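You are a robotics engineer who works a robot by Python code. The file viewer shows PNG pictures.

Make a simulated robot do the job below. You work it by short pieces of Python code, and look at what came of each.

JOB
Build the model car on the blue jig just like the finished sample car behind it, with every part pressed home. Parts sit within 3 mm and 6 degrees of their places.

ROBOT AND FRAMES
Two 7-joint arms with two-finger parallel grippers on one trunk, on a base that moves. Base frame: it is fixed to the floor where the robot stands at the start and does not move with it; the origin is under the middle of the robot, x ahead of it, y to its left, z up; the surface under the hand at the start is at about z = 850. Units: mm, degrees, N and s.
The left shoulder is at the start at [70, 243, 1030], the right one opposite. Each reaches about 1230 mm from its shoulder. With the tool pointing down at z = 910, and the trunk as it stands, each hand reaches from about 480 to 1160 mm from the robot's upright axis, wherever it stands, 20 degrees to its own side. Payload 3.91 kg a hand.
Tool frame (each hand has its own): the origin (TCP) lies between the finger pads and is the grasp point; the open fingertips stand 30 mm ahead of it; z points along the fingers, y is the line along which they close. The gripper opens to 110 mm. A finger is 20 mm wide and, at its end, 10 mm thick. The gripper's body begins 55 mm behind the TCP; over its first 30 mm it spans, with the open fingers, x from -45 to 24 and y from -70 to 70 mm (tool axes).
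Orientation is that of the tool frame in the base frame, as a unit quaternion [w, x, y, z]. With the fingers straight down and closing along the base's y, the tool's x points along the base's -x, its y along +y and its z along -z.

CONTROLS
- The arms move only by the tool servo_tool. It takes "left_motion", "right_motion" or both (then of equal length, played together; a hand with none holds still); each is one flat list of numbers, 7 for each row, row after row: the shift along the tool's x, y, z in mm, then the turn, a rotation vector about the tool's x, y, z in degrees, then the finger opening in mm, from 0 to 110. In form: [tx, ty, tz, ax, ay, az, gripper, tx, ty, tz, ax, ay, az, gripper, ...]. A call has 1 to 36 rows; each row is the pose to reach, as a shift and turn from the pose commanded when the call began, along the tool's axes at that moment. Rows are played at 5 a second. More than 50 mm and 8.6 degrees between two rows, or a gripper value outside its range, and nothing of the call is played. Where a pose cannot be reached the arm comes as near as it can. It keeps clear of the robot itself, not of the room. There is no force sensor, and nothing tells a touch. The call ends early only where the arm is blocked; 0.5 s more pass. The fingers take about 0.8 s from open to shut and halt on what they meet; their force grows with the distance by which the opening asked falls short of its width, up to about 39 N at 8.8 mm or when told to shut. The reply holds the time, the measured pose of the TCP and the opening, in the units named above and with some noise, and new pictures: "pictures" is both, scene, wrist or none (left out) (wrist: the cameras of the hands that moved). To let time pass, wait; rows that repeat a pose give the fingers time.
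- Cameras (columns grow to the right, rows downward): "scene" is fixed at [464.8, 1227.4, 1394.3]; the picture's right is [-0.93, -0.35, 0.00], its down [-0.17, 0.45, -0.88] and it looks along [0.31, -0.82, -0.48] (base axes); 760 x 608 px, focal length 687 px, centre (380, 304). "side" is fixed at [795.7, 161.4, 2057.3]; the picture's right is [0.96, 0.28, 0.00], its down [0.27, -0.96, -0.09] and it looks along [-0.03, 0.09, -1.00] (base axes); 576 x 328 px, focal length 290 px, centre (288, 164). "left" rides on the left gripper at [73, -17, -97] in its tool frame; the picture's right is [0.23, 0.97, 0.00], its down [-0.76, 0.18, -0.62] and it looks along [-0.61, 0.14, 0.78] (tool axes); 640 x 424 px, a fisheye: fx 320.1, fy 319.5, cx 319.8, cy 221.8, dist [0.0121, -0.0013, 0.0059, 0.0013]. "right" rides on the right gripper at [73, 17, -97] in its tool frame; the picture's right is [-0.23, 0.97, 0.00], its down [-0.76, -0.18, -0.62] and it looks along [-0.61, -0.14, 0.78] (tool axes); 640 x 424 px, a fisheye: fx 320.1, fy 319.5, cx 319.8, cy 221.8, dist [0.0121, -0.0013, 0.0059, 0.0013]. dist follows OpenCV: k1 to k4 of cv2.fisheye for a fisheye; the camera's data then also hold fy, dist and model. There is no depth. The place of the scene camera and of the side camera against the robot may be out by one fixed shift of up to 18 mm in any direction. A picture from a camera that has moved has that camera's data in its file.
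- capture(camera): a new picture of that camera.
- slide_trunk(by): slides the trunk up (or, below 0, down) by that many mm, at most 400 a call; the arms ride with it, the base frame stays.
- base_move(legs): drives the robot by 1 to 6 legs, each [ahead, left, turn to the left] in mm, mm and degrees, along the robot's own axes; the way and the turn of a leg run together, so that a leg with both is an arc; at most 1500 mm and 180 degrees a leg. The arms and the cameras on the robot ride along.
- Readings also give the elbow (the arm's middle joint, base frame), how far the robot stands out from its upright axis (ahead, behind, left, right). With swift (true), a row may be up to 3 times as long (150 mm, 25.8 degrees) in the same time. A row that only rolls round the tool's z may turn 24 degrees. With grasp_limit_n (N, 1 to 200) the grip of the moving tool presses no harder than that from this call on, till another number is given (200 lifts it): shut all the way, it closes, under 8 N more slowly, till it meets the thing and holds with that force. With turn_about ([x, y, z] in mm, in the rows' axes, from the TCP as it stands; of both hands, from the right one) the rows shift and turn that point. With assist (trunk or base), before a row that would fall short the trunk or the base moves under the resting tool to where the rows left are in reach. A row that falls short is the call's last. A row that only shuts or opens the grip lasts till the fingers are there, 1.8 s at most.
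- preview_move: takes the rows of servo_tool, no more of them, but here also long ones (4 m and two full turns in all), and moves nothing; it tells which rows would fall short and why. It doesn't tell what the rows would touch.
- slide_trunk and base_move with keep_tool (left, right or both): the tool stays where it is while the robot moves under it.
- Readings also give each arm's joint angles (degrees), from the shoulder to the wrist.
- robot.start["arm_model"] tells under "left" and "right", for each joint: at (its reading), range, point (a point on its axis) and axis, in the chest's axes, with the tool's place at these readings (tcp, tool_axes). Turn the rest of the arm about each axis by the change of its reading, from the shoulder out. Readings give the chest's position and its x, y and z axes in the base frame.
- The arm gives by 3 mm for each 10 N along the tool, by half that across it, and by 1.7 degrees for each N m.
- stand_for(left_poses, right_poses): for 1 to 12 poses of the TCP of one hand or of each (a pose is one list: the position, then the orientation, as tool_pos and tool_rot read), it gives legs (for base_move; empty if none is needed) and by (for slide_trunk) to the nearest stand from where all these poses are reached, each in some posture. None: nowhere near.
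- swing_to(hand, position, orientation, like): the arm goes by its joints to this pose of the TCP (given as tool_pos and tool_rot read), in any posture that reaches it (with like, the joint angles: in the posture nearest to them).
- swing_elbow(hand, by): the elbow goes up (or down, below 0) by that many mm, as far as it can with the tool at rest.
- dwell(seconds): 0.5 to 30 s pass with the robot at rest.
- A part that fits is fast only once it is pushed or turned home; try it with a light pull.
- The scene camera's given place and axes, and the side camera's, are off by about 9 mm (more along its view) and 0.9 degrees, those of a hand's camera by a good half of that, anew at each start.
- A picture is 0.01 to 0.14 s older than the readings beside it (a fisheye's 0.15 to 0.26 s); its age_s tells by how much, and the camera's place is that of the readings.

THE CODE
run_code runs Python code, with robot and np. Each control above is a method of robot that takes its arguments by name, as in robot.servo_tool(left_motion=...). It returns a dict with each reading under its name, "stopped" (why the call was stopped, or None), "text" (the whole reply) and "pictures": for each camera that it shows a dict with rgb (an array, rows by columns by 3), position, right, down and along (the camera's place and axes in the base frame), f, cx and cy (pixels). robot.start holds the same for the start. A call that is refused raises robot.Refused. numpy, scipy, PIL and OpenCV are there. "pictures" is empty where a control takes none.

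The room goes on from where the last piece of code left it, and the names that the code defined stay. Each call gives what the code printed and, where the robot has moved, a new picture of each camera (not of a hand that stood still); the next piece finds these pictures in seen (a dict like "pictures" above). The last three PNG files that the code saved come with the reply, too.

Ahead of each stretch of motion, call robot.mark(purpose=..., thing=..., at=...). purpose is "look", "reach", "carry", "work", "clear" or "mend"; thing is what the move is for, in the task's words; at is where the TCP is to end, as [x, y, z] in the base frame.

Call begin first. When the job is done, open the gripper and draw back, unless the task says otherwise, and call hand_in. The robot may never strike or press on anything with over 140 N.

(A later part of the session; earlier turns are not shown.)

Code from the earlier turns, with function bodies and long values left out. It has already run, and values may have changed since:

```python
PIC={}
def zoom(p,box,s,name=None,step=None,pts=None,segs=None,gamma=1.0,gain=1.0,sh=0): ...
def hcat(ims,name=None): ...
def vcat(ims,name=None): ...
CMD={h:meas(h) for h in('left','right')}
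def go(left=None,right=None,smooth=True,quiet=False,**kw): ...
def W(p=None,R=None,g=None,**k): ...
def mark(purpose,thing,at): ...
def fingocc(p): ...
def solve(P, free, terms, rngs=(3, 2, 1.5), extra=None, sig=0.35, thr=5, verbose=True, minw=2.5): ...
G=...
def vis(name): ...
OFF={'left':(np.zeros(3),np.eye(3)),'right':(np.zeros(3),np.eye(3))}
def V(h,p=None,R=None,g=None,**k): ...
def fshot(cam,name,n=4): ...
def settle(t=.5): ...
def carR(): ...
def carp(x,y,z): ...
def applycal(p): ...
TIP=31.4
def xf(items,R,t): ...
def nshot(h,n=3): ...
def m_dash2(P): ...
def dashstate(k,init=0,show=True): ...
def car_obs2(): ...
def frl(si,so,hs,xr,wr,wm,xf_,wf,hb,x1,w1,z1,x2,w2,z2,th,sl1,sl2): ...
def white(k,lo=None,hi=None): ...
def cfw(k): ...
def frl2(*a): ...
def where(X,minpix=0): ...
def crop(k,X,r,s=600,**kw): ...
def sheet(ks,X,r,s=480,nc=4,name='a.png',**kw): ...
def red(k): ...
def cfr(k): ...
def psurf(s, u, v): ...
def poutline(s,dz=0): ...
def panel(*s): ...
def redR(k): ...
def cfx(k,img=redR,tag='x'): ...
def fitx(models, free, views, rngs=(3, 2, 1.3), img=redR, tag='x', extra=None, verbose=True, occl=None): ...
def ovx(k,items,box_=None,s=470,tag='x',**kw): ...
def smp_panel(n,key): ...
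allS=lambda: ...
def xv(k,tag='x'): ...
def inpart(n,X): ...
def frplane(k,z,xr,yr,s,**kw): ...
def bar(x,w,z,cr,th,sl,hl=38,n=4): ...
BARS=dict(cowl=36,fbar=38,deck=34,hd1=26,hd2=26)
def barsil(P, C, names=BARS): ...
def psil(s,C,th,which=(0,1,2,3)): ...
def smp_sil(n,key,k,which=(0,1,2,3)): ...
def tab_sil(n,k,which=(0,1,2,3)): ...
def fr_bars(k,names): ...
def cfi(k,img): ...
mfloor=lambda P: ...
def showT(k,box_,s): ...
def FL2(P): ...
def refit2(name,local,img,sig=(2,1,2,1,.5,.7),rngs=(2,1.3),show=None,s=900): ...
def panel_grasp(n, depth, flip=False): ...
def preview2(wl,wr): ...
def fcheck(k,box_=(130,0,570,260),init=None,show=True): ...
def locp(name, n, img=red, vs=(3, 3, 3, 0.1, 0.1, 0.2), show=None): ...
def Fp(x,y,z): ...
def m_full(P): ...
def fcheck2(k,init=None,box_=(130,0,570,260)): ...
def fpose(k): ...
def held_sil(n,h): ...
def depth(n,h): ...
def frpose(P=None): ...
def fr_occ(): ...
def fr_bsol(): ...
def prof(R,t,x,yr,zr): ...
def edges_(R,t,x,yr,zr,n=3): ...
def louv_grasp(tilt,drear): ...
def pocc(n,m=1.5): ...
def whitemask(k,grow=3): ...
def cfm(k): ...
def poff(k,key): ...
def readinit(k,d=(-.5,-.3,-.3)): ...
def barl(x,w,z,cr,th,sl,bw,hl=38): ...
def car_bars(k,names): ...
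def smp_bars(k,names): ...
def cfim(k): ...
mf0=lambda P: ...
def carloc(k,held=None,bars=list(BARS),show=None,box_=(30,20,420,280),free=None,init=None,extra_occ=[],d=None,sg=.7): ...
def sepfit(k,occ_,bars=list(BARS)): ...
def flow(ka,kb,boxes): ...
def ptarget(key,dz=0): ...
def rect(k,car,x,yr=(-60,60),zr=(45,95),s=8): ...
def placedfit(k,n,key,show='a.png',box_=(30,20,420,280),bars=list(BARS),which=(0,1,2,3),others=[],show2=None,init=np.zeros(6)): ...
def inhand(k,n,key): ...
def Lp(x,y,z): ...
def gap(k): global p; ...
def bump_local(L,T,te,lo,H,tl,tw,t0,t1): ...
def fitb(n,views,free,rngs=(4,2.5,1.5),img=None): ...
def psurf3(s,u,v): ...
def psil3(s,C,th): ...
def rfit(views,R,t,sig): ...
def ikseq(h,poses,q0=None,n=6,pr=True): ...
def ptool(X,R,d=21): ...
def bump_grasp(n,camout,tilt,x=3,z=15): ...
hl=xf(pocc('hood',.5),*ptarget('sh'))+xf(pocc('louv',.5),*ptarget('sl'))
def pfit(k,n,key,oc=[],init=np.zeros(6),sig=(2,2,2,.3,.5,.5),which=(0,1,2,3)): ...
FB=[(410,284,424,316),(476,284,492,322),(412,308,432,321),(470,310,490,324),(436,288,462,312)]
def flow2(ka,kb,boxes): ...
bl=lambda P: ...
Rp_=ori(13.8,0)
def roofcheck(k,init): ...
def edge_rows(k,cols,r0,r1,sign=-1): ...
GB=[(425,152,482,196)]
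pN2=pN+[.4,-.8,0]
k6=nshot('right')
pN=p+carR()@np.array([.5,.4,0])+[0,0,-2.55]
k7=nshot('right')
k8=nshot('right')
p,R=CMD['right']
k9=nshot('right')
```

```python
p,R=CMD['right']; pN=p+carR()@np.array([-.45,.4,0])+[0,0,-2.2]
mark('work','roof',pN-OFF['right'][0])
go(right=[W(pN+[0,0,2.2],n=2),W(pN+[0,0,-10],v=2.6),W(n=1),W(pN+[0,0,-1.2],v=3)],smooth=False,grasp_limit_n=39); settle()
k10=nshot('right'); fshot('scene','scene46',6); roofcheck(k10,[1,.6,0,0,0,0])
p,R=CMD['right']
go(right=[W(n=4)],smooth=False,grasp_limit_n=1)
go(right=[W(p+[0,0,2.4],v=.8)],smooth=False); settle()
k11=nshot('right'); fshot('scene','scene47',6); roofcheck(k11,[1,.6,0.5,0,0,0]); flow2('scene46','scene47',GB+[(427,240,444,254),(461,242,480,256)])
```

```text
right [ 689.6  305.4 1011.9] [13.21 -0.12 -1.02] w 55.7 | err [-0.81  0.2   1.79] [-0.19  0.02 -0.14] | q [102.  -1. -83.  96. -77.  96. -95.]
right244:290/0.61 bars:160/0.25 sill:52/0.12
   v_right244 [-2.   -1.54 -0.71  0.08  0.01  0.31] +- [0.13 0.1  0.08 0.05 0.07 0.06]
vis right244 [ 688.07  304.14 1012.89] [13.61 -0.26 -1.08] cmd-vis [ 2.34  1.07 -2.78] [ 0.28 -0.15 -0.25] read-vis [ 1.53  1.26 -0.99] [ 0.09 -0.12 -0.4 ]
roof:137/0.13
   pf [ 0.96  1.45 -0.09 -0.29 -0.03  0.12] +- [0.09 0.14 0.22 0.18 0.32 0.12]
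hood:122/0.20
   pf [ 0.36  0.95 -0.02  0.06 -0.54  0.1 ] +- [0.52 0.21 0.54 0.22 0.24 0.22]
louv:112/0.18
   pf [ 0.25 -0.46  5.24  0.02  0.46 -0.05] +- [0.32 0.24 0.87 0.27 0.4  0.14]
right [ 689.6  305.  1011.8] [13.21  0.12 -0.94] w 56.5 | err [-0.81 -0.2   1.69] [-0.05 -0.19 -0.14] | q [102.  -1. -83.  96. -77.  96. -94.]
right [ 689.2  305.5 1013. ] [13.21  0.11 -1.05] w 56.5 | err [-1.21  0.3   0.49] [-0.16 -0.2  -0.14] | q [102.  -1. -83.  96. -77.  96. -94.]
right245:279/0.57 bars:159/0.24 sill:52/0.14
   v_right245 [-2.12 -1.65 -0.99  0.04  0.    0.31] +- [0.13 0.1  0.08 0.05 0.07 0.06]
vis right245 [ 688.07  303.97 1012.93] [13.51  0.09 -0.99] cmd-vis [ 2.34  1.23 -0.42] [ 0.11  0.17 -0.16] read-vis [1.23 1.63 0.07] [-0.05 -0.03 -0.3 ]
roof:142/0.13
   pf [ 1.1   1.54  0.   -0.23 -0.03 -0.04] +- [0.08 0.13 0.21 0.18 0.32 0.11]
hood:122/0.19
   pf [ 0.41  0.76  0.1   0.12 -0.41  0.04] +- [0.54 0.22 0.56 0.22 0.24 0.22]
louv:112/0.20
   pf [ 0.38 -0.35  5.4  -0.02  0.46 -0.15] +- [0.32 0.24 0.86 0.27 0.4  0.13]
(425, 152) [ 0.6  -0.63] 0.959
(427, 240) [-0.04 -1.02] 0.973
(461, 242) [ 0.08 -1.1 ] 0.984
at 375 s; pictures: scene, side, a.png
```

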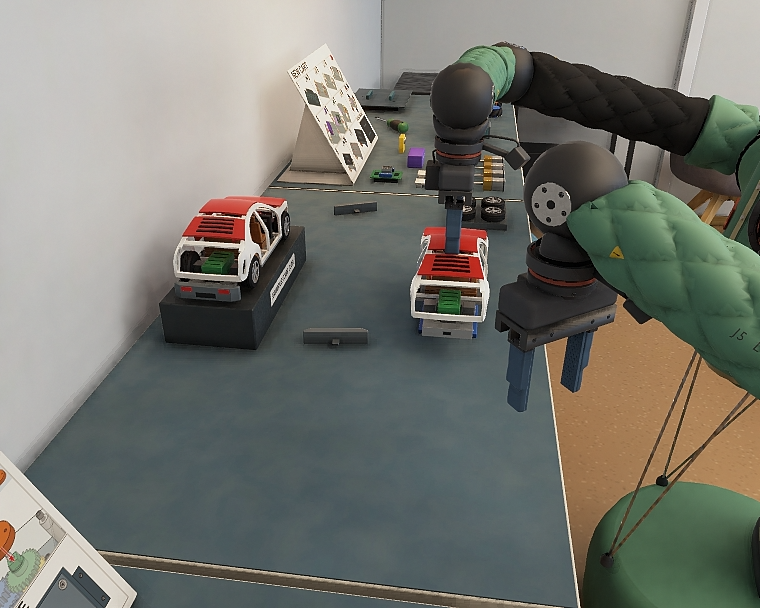

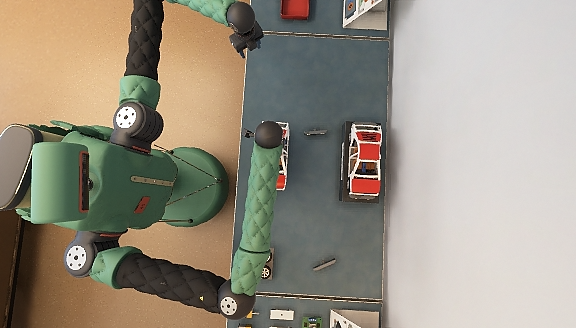

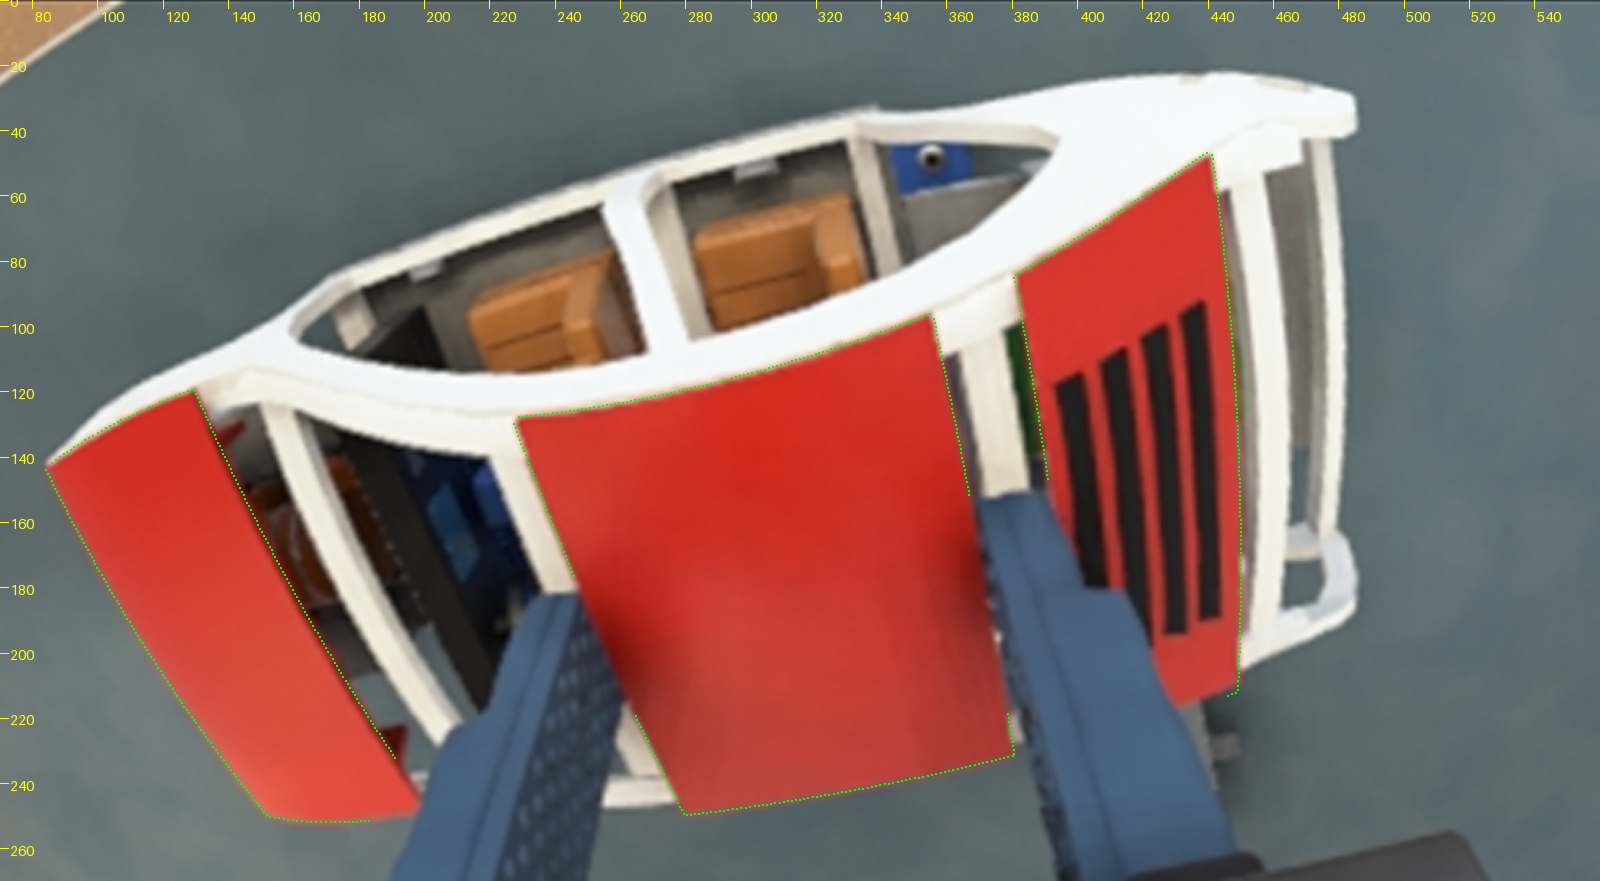

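```python
HB=[(419,224,432,246),(478,226,491,248)]; CB=[(418,322,480,340)]
for a,b in (('scene45','scene46'),('scene46','scene47'),('scene23','scene46')): print(a,b); flow2(a,b,FB+HB+CB)
ks=['scene23','scene36','scene45','scene46','scene47']
hcat([zoom(PIC[k],(405,222,497,342),4.2) for k in ks],'a.png')
vcat([hcat([zoom(PIC[k],(160,25,400,125),4) for k in ks_]) for ks_ in ((k8,k9),(k10,k11))],'b.png')
```

```text
scene45 scene46
(410, 284) [-0.68  0.34] 0.972
(476, 284) [-0.66  0.32] 0.984
(412, 308) [-0.62  0.33] 0.986
(470, 310) [-0.56  0.1 ] 0.99
(436, 288) [-0.11 -0.02] 0.97
(419, 224) [-0.71  0.13] 0.966
(478, 226) [-0.41 -0.06] 0.922
(418, 322) [-0.06  0.  ] 0.988
scene46 scene47
(410, 284) [-0.02 -0.9 ] 0.995
(476, 284) [ 0.   -1.01] 0.992
(412, 308) [ 0.04 -1.03] 0.992
(470, 310) [ 0.04 -1.18] 0.978
(436, 288) [-0.02 -0.28] 0.943
(419, 224) [ 0.35 -0.95] 0.959
(478, 226) [ 0.36 -0.82] 0.982
(418, 322) [0.01 0.02] 0.931
scene23 scene46
(410, 284) [-1.24  0.28] 0.973
(476, 284) [-1.41  0.41] 0.95
(412, 308) [-1.39  0.18] 0.968
(470, 310) [-1.4   0.39] 0.938
(436, 288) [-0.16 -0.01] 0.953
(419, 224) [-1.4   0.07] 0.775
(478, 226) [-0.14 -0.36] 0.899
(418, 322) [-0.07  0.15] 0.98
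at 375 s; pictures: a.png, b.png
```

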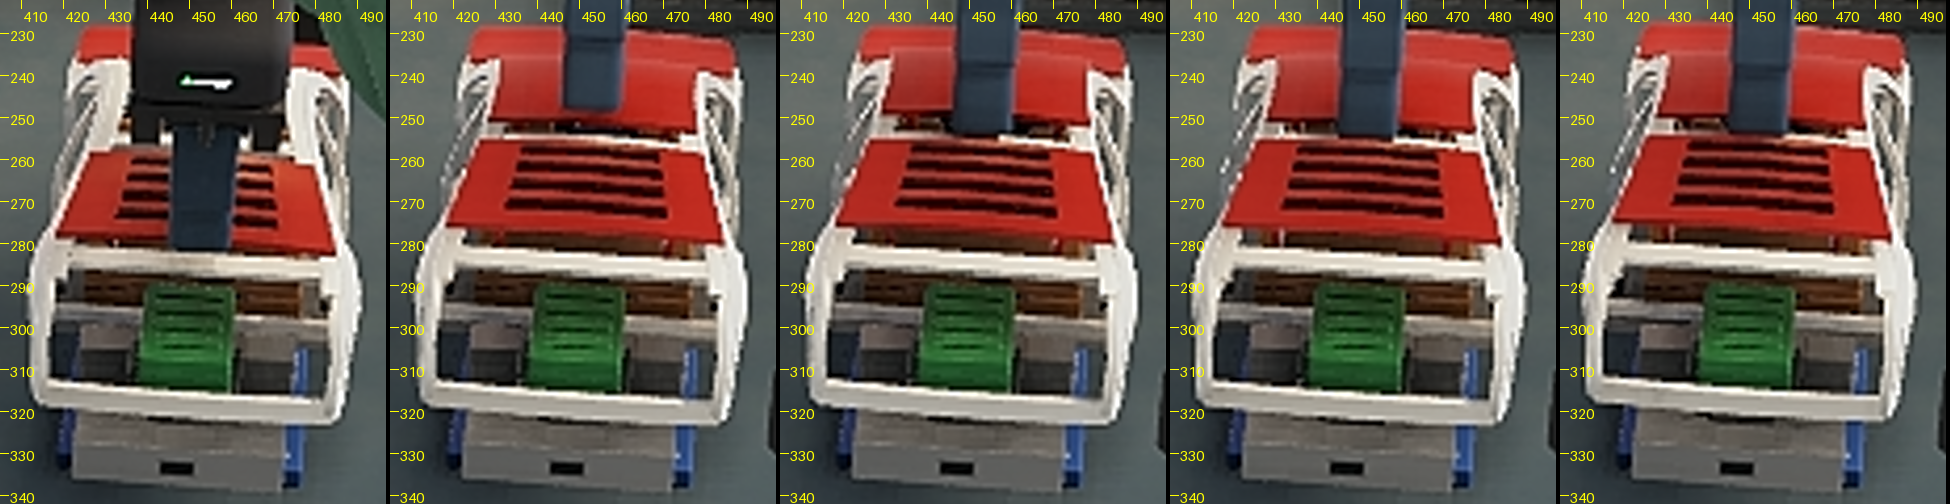

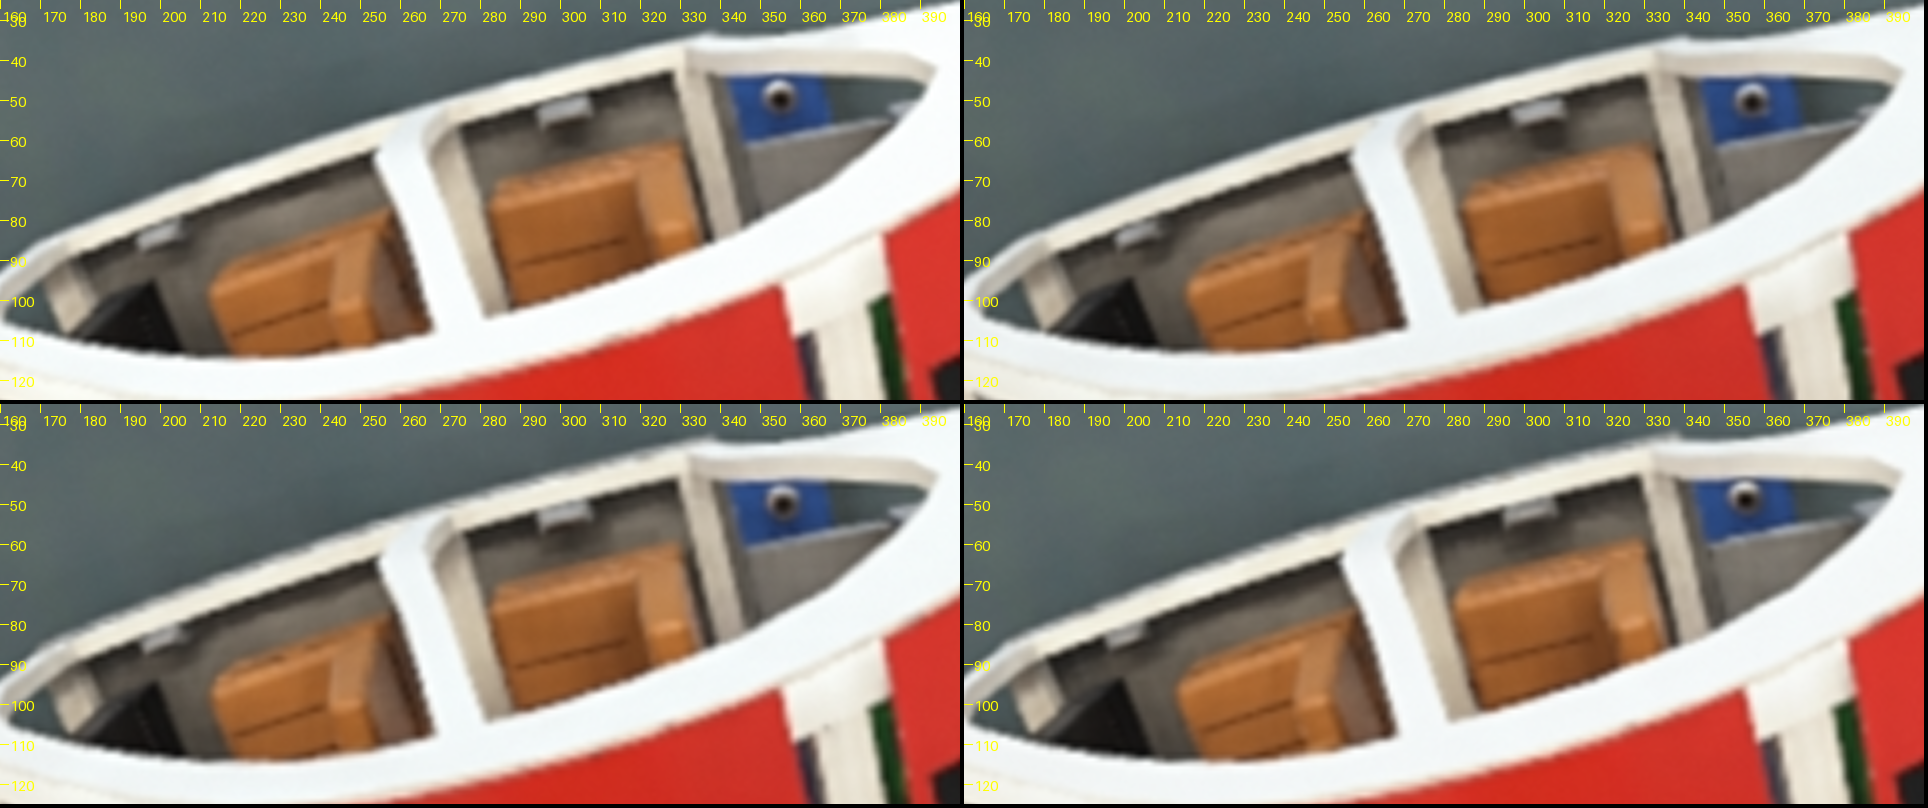

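```python
p,R=CMD['right']
mark('mend','body frame',p-OFF['right'][0])
go(right=[W(p+carR()@np.array([0,-1.0,0]),n=2),W(p+carR()@np.array([0,-1.0,-.9]),n=1)],smooth=False,grasp_limit_n=30); settle()
k12=nshot('right'); fshot('scene','scene48',6); flow2('scene36','scene48',FB+HB)
def framefit(k):
    # camera located on chassis things only, then on the frame only
    p=PIC[k]; R,t=frpose(); v0=readinit(k,(1.9,.2,-.4)); oc=fingocc(p)+hl+xf(pocc('roof',.5),*ptarget('sr')); out=[]
    C=(p['position']-t)@R; f0=m_full(G); b0=xf(barsil(G,C,list(BARS)),R,t)
    G['v_'+k]=v0.copy(); applycal(p); solve(G,{'v_'+k:((1.5,1.5,1.5,.08,.08,.12),v0)},[(k,cfm(k),lambda P:f0,oc)],(3,2,1.3),verbose=False); applycal(p)
    a=pfit(k,'hood','sh'); b=pfit(k,'roof','sr',init=[1,.7,0,0,0,0],sig=(3,1.5,1.5,1,2,2))
for k in (k8,k10,k11,k12): print(k); framefit(k)
```

```text
right [ 688.   304.2 1012.1] [13.21  0.22 -1.06] w 55.9 | err [-1.44 -0.77  0.49] [-0.15 -0.32 -0.14] | q [102.  -1. -83.  97. -77.  96. -94.]
(410, 284) [ 0.28 -0.6 ] 0.983
(476, 284) [ 0.28 -0.47] 0.948
(412, 308) [ 0.15 -0.66] 0.989
(470, 310) [ 0.42 -0.86] 0.968
(436, 288) [ 0.1  -0.31] 0.929
(419, 224) [ 0.4  -0.61] 0.934
(478, 226) [ 0.53 -0.62] 0.99
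right242
hood:123/0.21
   pf [ 0.29  0.16 -0.26  0.14 -0.36  0.02] +- [0.52 0.23 0.54 0.22 0.24 0.23]
roof:137/0.16
   pf [ 0.96  0.58 -0.09 -0.15  0.09  0.04] +- [0.09 0.14 0.22 0.18 0.32 0.12]
right244
hood:122/0.20
   pf [-0.32  0.78  0.09  0.09 -0.66  0.02] +- [0.53 0.21 0.54 0.22 0.24 0.22]
roof:137/0.14
   pf [ 0.18  1.46 -0.29 -0.27 -0.17  0.03] +- [0.09 0.14 0.22 0.18 0.33 0.13]
right245
hood:122/0.18
   pf [ 0.37  0.58  0.83  0.15 -0.5  -0.01] +- [0.54 0.21 0.55 0.22 0.24 0.22]
roof:142/0.13
   pf [ 0.93  1.49  0.65 -0.21 -0.11 -0.11] +- [0.08 0.13 0.21 0.18 0.32 0.11]
right246
hood:122/0.27
   pf [-0.11 -0.78  0.84  0.25 -0.51 -0.12] +- [0.55 0.22 0.56 0.22 0.24 0.23]
roof:139/0.14
   pf [ 0.57  0.04  0.44 -0.08 -0.11 -0.11] +- [0.09 0.13 0.21 0.18 0.32 0.12]
at 376 s; pictures: scene, side
```

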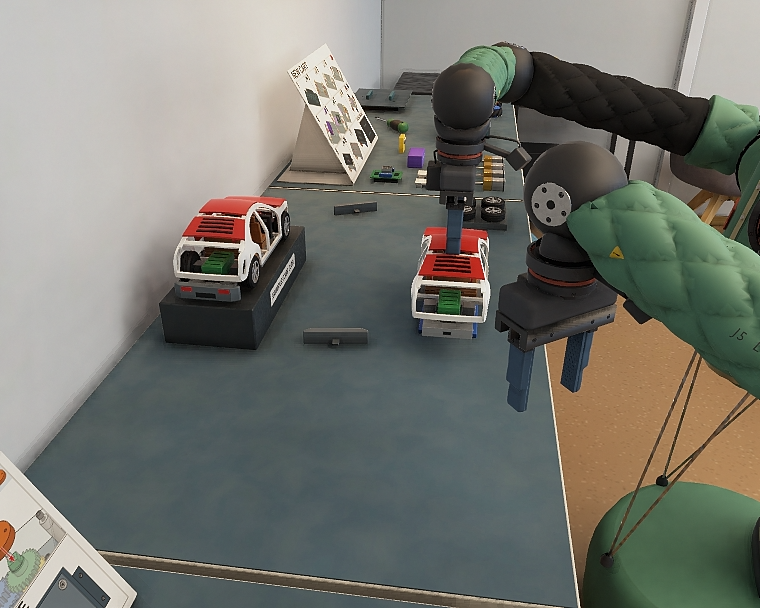

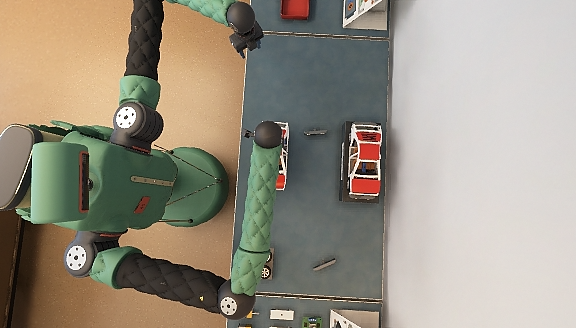

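```python
p,R=CMD['right']; pN=p+carR()@np.array([.25,.3,-.9])
mark('work','body frame',pN-OFF['right'][0])
go(right=[W(pN+[0,0,.9],n=1),W(pN+[0,0,-8.8],v=2.4),W(n=1),W(pN+[0,0,-1.3],v=2.6)],smooth=False); settle()
k13=nshot('right'); fshot('scene','scene49',6); flow2('scene36','scene49',FB+HB); framefit(k13)
```

```text
right [ 688.6  304.2 1012. ] [13.33  0.22 -1.06] w 55.9 | err [-1.19 -0.59  2.59] [-0.15 -0.32 -0.03] | q [102.  -1. -83.  97. -78.  96. -94.]
(410, 284) [ 0.17 -0.17] 0.988
(476, 284) [ 0.12 -0.  ] 0.989
(412, 308) [ 0.07 -0.23] 0.99
(470, 310) [ 0.19 -0.2 ] 0.984
(436, 288) [ 0.04 -0.05] 0.99
(419, 224) [0.19 0.27] 0.948
(478, 226) [ 0.4  -0.03] 0.985
hood:122/0.23
   pf [-0.27 -0.74  0.17  0.25 -0.46 -0.1 ] +- [0.55 0.23 0.56 0.22 0.24 0.23]
roof:139/0.15
   pf [ 0.52  0.08 -0.13 -0.1  -0.09 -0.06] +- [0.09 0.14 0.21 0.18 0.33 0.12]
at 379 s; pictures: scene, side
```

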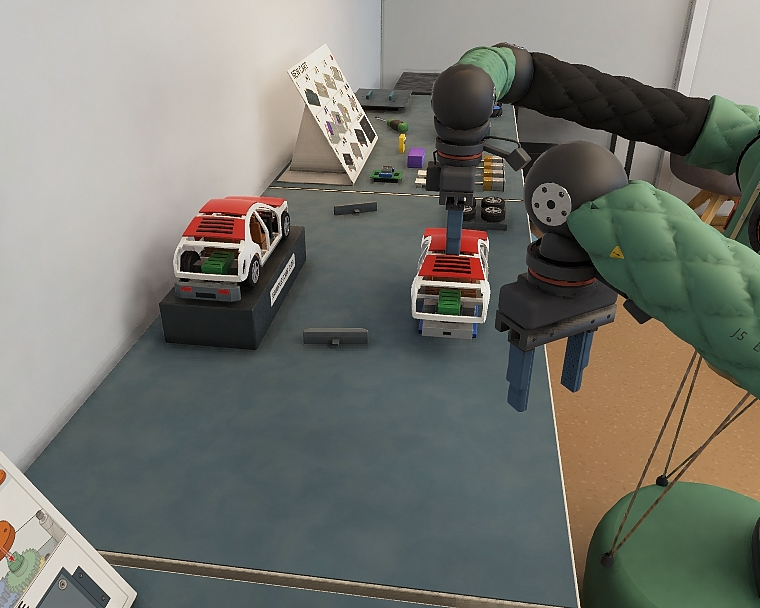

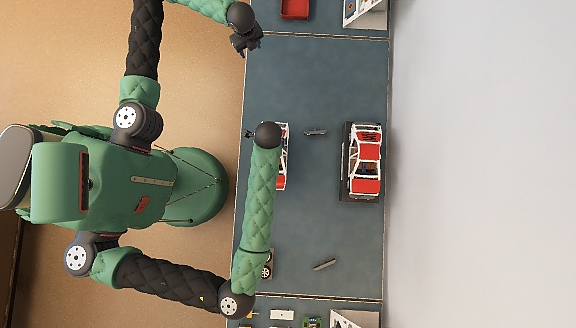

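```python
p,R=CMD['right']
go(right=[W(n=4)],smooth=False,grasp_limit_n=1)
go(right=[W(p+[0,0,2.7],v=.7)],smooth=False); settle()
k14=nshot('right'); fshot('scene','scene50',6); flow2('scene49','scene50',FB+HB+GB+[(427,240,444,254),(461,242,480,256)]); framefit(k14)
hcat([zoom(PIC[k],(180,60,460,270),3.2) for k in (k13,k14)],'a.png')
```

```text
right [ 689.1  303.3 1011.8] [13.21  0.12 -0.94] w 56.6 | err [-0.69 -1.49  2.39] [-0.05 -0.19 -0.14] | q [102.  -1. -82.  97. -77.  96. -94.]
right [ 689.4  303.3 1012. ] [13.21  0.01 -0.92] w 56.6 | err [-0.39 -1.49 -0.11] [-0.06 -0.08 -0.14] | q [102.  -1. -82.  97. -77.  96. -94.]
(410, 284) [-0.03 -0.31] 0.977
(476, 284) [-0.02 -0.6 ] 0.992
(412, 308) [-0.22 -0.34] 0.972
(470, 310) [-0.01 -0.67] 0.989
(436, 288) [ 0.04 -0.12] 0.961
(419, 224) [-0.09 -0.32] 0.973
(478, 226) [ 0.02 -0.24] 0.994
(425, 152) [-0.47 -0.23] 0.931
(427, 240) [ 0.08 -0.58] 0.986
(461, 242) [-0.13 -0.48] 0.941
hood:122/0.19
   pf [ 0.49 -0.55  0.18  0.21 -0.21 -0.06] +- [0.53 0.23 0.55 0.22 0.24 0.23]
roof:144/0.16
   pf [ 1.36  0.07  0.41 -0.06  0.15  0.03] +- [0.08 0.13 0.2  0.18 0.32 0.11]
at 381 s; pictures: scene, side, a.png
```

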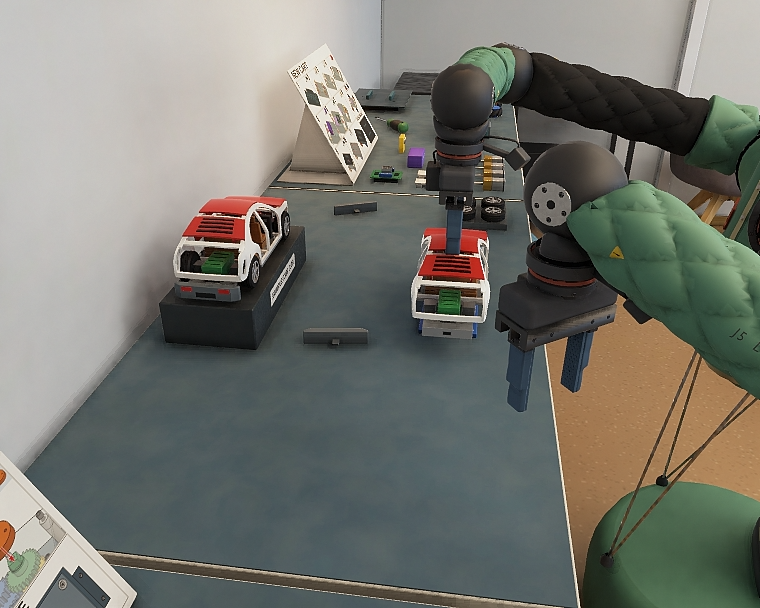

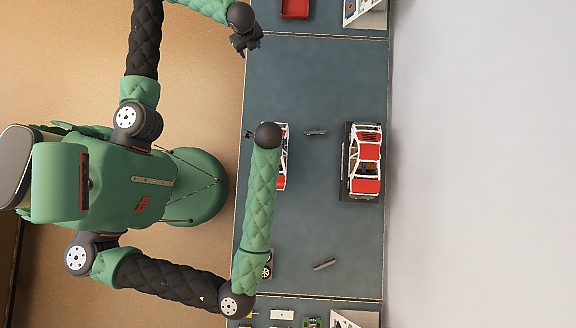

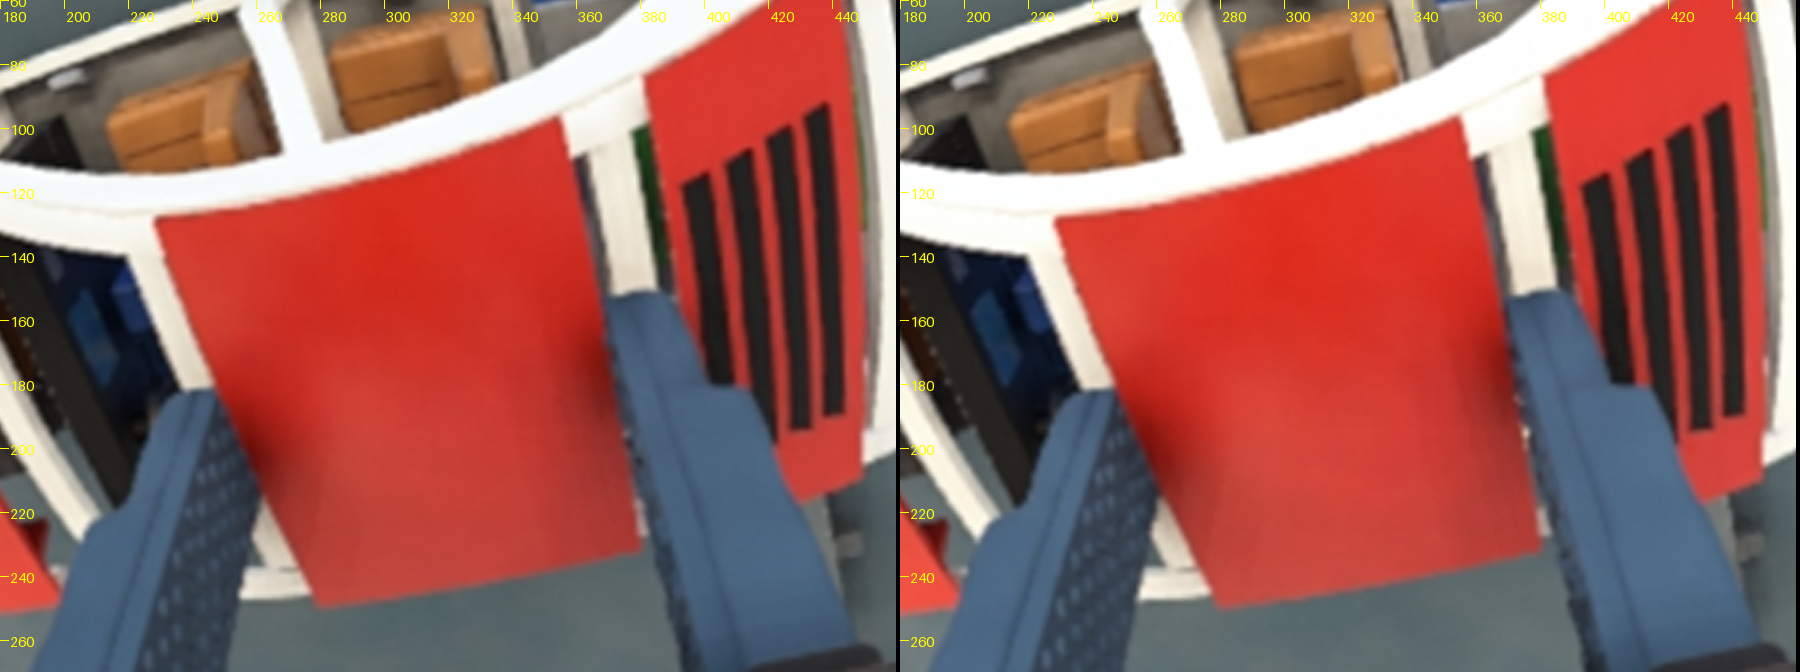

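```python
p,R=CMD['right']; pN=p+carR()@np.array([-.4,.45,-1.2])
mark('work','body frame',pN-OFF['right'][0])
go(right=[W(pN+[0,0,1.2],n=2),W(pN+[0,0,-13.6],v=2.5),W(n=2)],smooth=False,grasp_limit_n=200); settle()
k15=nshot('right'); fshot('scene','scene51',6); flow2('scene36','scene51',FB+HB); framefit(k15); print(vis(k15)[0]-CMD['right'][0])
```

```text
right [ 688.1  304.6 1011.1] [13.21  0.12 -0.94] w 55.8 | err [-2.03 -0.69 13.79] [-0.05 -0.19 -0.14] | q [102.  -1. -83.  96. -78.  96. -94.]
(410, 284) [ 0.05 -0.04] 0.997
(476, 284) [ 0.01 -0.05] 0.997
(412, 308) [-0.02 -0.13] 0.996
(470, 310) [ 0.03 -0.07] 0.997
(436, 288) [ 0.03 -0.04] 0.991
(419, 224) [0.12 0.18] 0.97
(478, 226) [0.35 0.04] 0.99
hood:122/0.21
   pf [-0.26 -0.48  0.16  0.18 -0.51 -0.09] +- [0.54 0.21 0.55 0.22 0.24 0.22]
roof:138/0.14
   pf [ 0.42  0.3  -0.18 -0.13 -0.22 -0.17] +- [0.09 0.14 0.21 0.18 0.32 0.12]
[-3.38 -0.91 15.18]
at 384 s; pictures: scene, side
```

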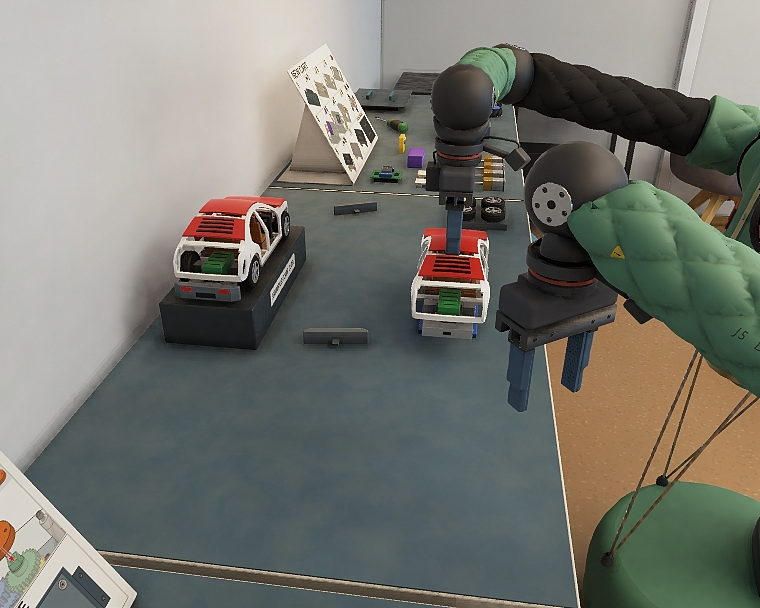

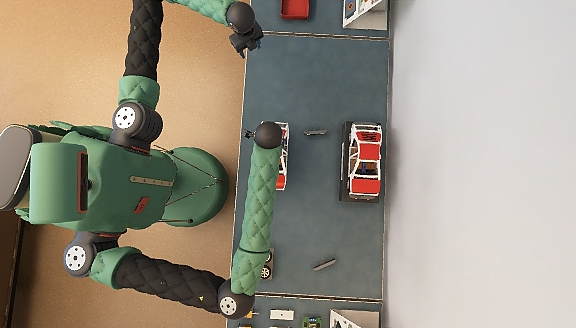

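```python
p,R=CMD['right']
go(right=[W(p+[0,0,11.8],v=3)],smooth=False); settle(); fshot('scene','scene52',6); k16=nshot('right')
go(right=[W(n=4)],smooth=False,grasp_limit_n=1)
go(right=[W(p+[0,0,15.6],v=.9)],smooth=False); settle()
k17=nshot('right'); fshot('scene','scene53',6); flow2('scene51','scene52',FB[:4]); flow2('scene52','scene53',FB[:4]+HB+GB+[(427,240,444,254),(461,242,480,256)]); framefit(k16); framefit(k17); print(vis(k16)[0],vis(k17)[0])
hcat([zoom(PIC[k],(180,60,460,270),3.2) for k in (k16,k17)],'a.png')
```

```text
right [ 688.3  305.  1011.2] [13.21  0.12 -0.94] w 55.8 | err [-1.83 -0.29  2.09] [-0.05 -0.19 -0.14] | q [102.  -1. -82.  96. -77.  96. -94.]
right [ 689.4  304.6 1011.6] [13.33  0.12 -0.94] w 56.5 | err [-0.73 -0.69  2.49] [-0.05 -0.19 -0.03] | q [102.  -1. -82.  96. -78.  96. -94.]
right [ 688.9  305.1 1013.2] [13.21 -0.02 -1.15] w 56.5 | err [-1.23 -0.19  0.29] [-0.29 -0.1  -0.14] | q [102.  -1. -82.  96. -77.  97. -94.]
(410, 284) [-0.37  0.06] 0.987
(476, 284) [-0.28  0.09] 0.982
(412, 308) [-0.38  0.16] 0.972
(470, 310) [-0.21  0.05] 0.988
(410, 284) [ 0.01 -0.68] 0.995
(476, 284) [ 0.06 -0.7 ] 0.993
(412, 308) [ 0.02 -0.72] 0.991
(470, 310) [ 0.11 -0.88] 0.982
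(419, 224) [-0.01 -0.94] 0.985
(478, 226) [ 0.15 -0.98] 0.99
(425, 152) [-0.07 -0.49] 0.96
(427, 240) [ 0.04 -1.06] 0.976
(461, 242) [ 0.05 -1.17] 0.981
hood:122/0.24
   pf [-0.59 -0.19  0.21  0.19 -0.59 -0.08] +- [0.53 0.21 0.55 0.22 0.24 0.22]
roof:138/0.15
   pf [ 0.01  0.69 -0.29 -0.13 -0.34 -0.19] +- [0.09 0.13 0.21 0.18 0.32 0.12]
hood:122/0.22
   pf [-0.33 -0.12  1.55  0.24 -0.68 -0.15] +- [0.54 0.21 0.55 0.22 0.24 0.22]
roof:143/0.15
   pf [ 0.32  0.76  0.68  0.02 -0.38 -0.2 ] +- [0.08 0.13 0.2  0.18 0.32 0.11]
[ 687.    304.93 1012.38] [ 687.05  304.7  1013.26]
at 388 s; pictures: scene, side, a.png
```

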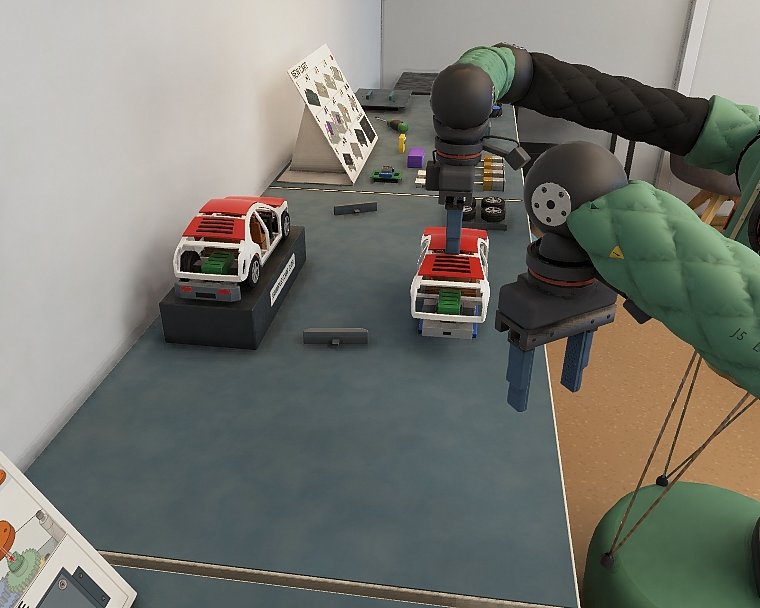

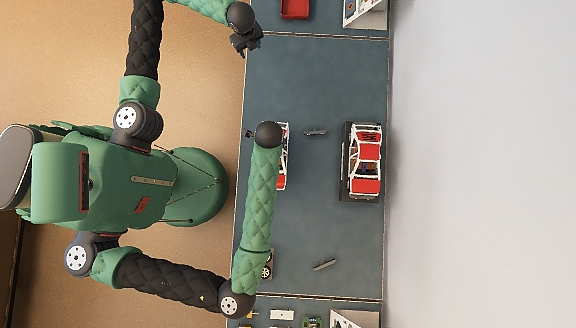

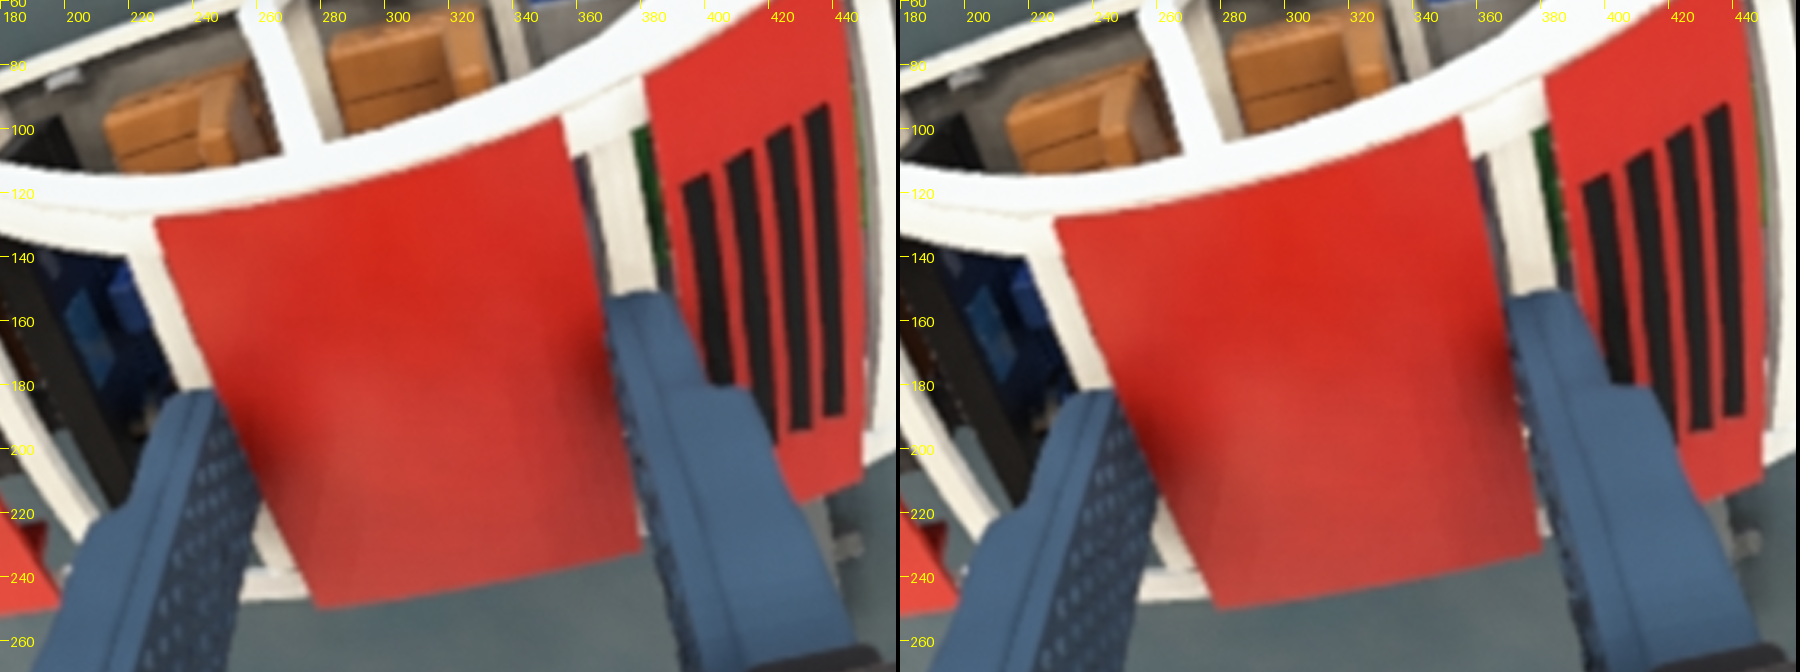

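```python
p,R=CMD['right']; OFF['right']=(np.array([2.8,1.1,-1.4]),OFF['right'][1])
pH=carp(9.8,.4,79.8+TIP)
mark('mend','body frame',pH)
go(right=[W(p+[0,0,-1.0],n=1),W(g=59.2,n=1),W(g=59.2,n=2)],smooth=False,grasp_limit_n=200)
go(right=[W(p+[0,0,13],v=7),V('right',pH+[0,0,14],Rp_,8,n=4),V('right',pH+[0,0,14],Rp_,0,n=1),V('right',pH+[0,0,7],Rp_,0,n=2)],smooth=False); settle()
k18=nshot('right'); fshot('scene','scene54',6); flow2('scene36','scene54',FB[:4]+HB); roofcheck(k18,[1,.6,0,0,0,0]); print('tips',(vis(k18)[0]-G['car'][:3])@carR()-[0,0,TIP])
```

```text
right [ 690.9  305.  1013.1] [13.32 -0.23 -1.01] w 59.4 | err [ 0.77 -0.29  1.19] [-0.2   0.14 -0.03] | q [102.  -1. -82.  96. -77.  96. -94.]
right [ 699.6  263.1 1018.1] [13.1  -0.15 -0.33] w 0.0 | err [-0.86 -1.22  1.08] [-0.3   0.02 -0.36] | q [102.   4. -82. 100. -77.  96. -95.]
(410, 284) [-0.48 -0.77] 0.976
(476, 284) [-0.35 -0.87] 0.964
(412, 308) [-0.38 -0.84] 0.975
(470, 310) [-0.34 -1.02] 0.95
(419, 224) [ 0.06 -0.75] 0.968
(478, 226) [ 0.33 -0.5 ] 0.984
right252:266/0.73 bars:136/0.35 sill:56/0.42
   v_right252 [-1.49 -0.55 -0.78 -0.08 -0.04  0.32] +- [0.14 0.1  0.11 0.06 0.07 0.06]
vis right252 [ 698.18  262.89 1017.5 ] [13.51  0.04 -0.34] cmd-vis [ 2.28  1.43 -0.48] [ 0.26  0.16 -0.06] read-vis [1.32 0.31 0.8 ] [-0.03  0.19 -0.41]
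roof:165/0.16
   pf [ 0.61  0.95  0.21 -0.11  0.26 -0.04] +- [0.08 0.13 0.2  0.18 0.38 0.12]
hood:150/0.25
   pf [ 0.44  0.35 -0.32  0.36 -0.21 -0.18] +- [0.26 0.18 0.38 0.23 0.22 0.16]
louv:138/0.31
   pf [-0.34 -0.38  2.96 -0.16  1.59 -0.02] +- [0.27 0.25 0.43 0.23 0.19 0.15]
tips [10.24  0.83 85.88]
at 393 s; pictures: scene, right, side, a.png
```

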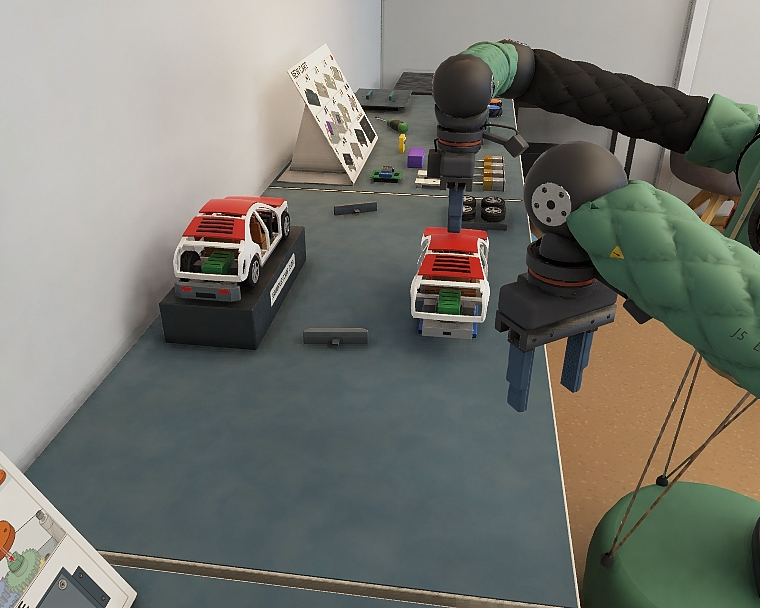

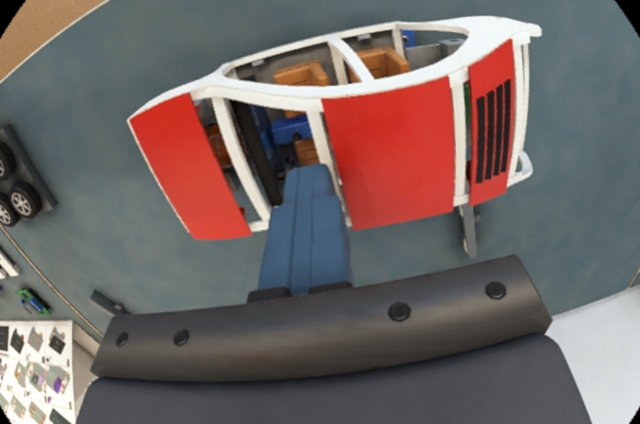

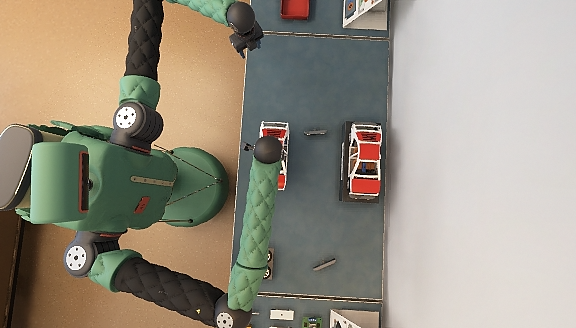

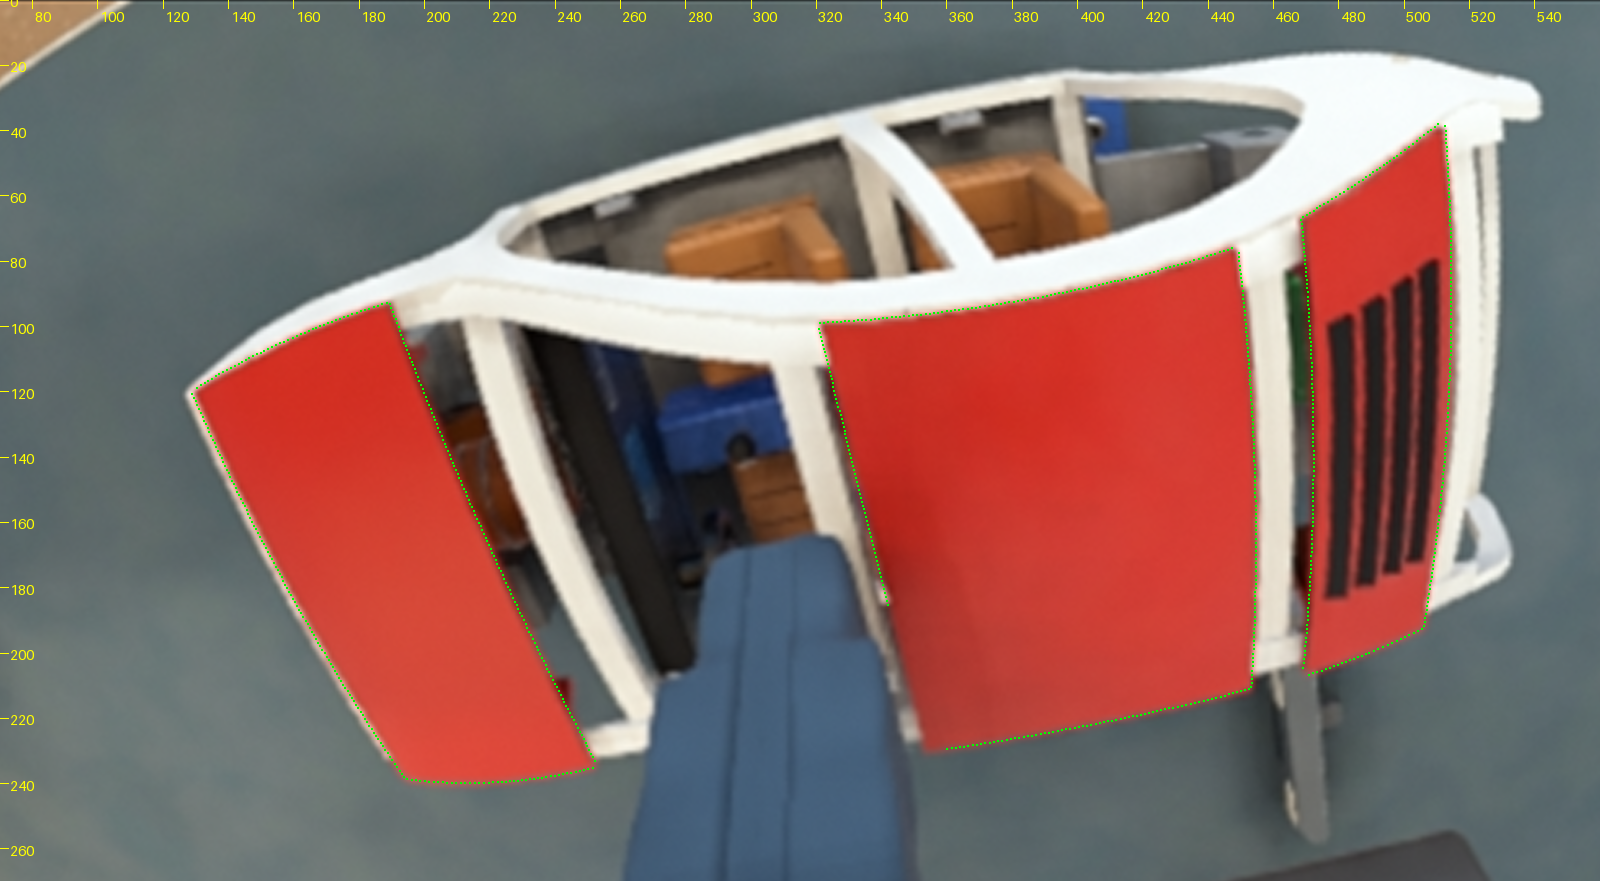

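```python
p,R=CMD['right']; pT=p+carR()@np.array([-.7,-.3,0])
mark('work','body frame',pT-OFF['right'][0]+[0,0,-8])
go(right=[W(pT+[0,0,-3],n=2),W(pT+[0,0,-21.5],v=2.7),W(n=2)],smooth=False); settle()
k19=nshot('right'); fshot('scene','scene55',6); flow2('scene36','scene55',FB[:4]+HB); roofcheck(k19,[1,.6,0,0,0,0]); print('tips',(vis(k19)[0]-G['car'][:3])@carR()-[0,0,TIP])
```

```text
right [ 699.2  262.8 1011.2] [13.1   0.15  0.33] w 0.0 | err [-0.8  -2.12 15.68] [ 0.41 -0.12 -0.36] | q [102.   4. -82. 100. -78.  96. -95.]
(410, 284) [-0.4 -0.3] 0.974
(476, 284) [-0.39 -0.06] 0.966
(412, 308) [-0.52 -0.37] 0.979
(470, 310) [-0.33 -0.25] 0.961
(419, 224) [ 0.02 -0.02] 0.98
(478, 226) [ 0.3  -0.02] 0.99
right253:281/0.83 bars:129/0.40 sill:57/1.27
   v_right253 [-1.74 -0.69 -0.49 -0.06 -0.04  0.24] +- [0.14 0.1  0.11 0.06 0.07 0.06]
vis right253 [ 697.81  263.08 1011.72] [13.42  0.01  0.14] cmd-vis [  2.19   1.84 -16.2 ] [-0.2   0.03  0.03] read-vis [ 1.49 -0.18 -0.52] [ 0.09  0.01 -0.32]
roof:169/0.14
   pf [ 0.56  0.84 -0.08 -0.12  0.33 -0.08] +- [0.07 0.12 0.19 0.17 0.35 0.11]
hood:154/0.29
   pf [ 0.45 -0.07 -0.28  0.31 -0.38 -0.25] +- [0.27 0.18 0.38 0.22 0.22 0.16]
louv:140/0.32
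   pf [-0.38 -0.5   2.59 -0.23  1.45 -0.07] +- [0.27 0.25 0.41 0.23 0.19 0.16]
tips [ 9.97  0.51 80.1 ]
at 396 s; pictures: scene, right, side, a.png
```

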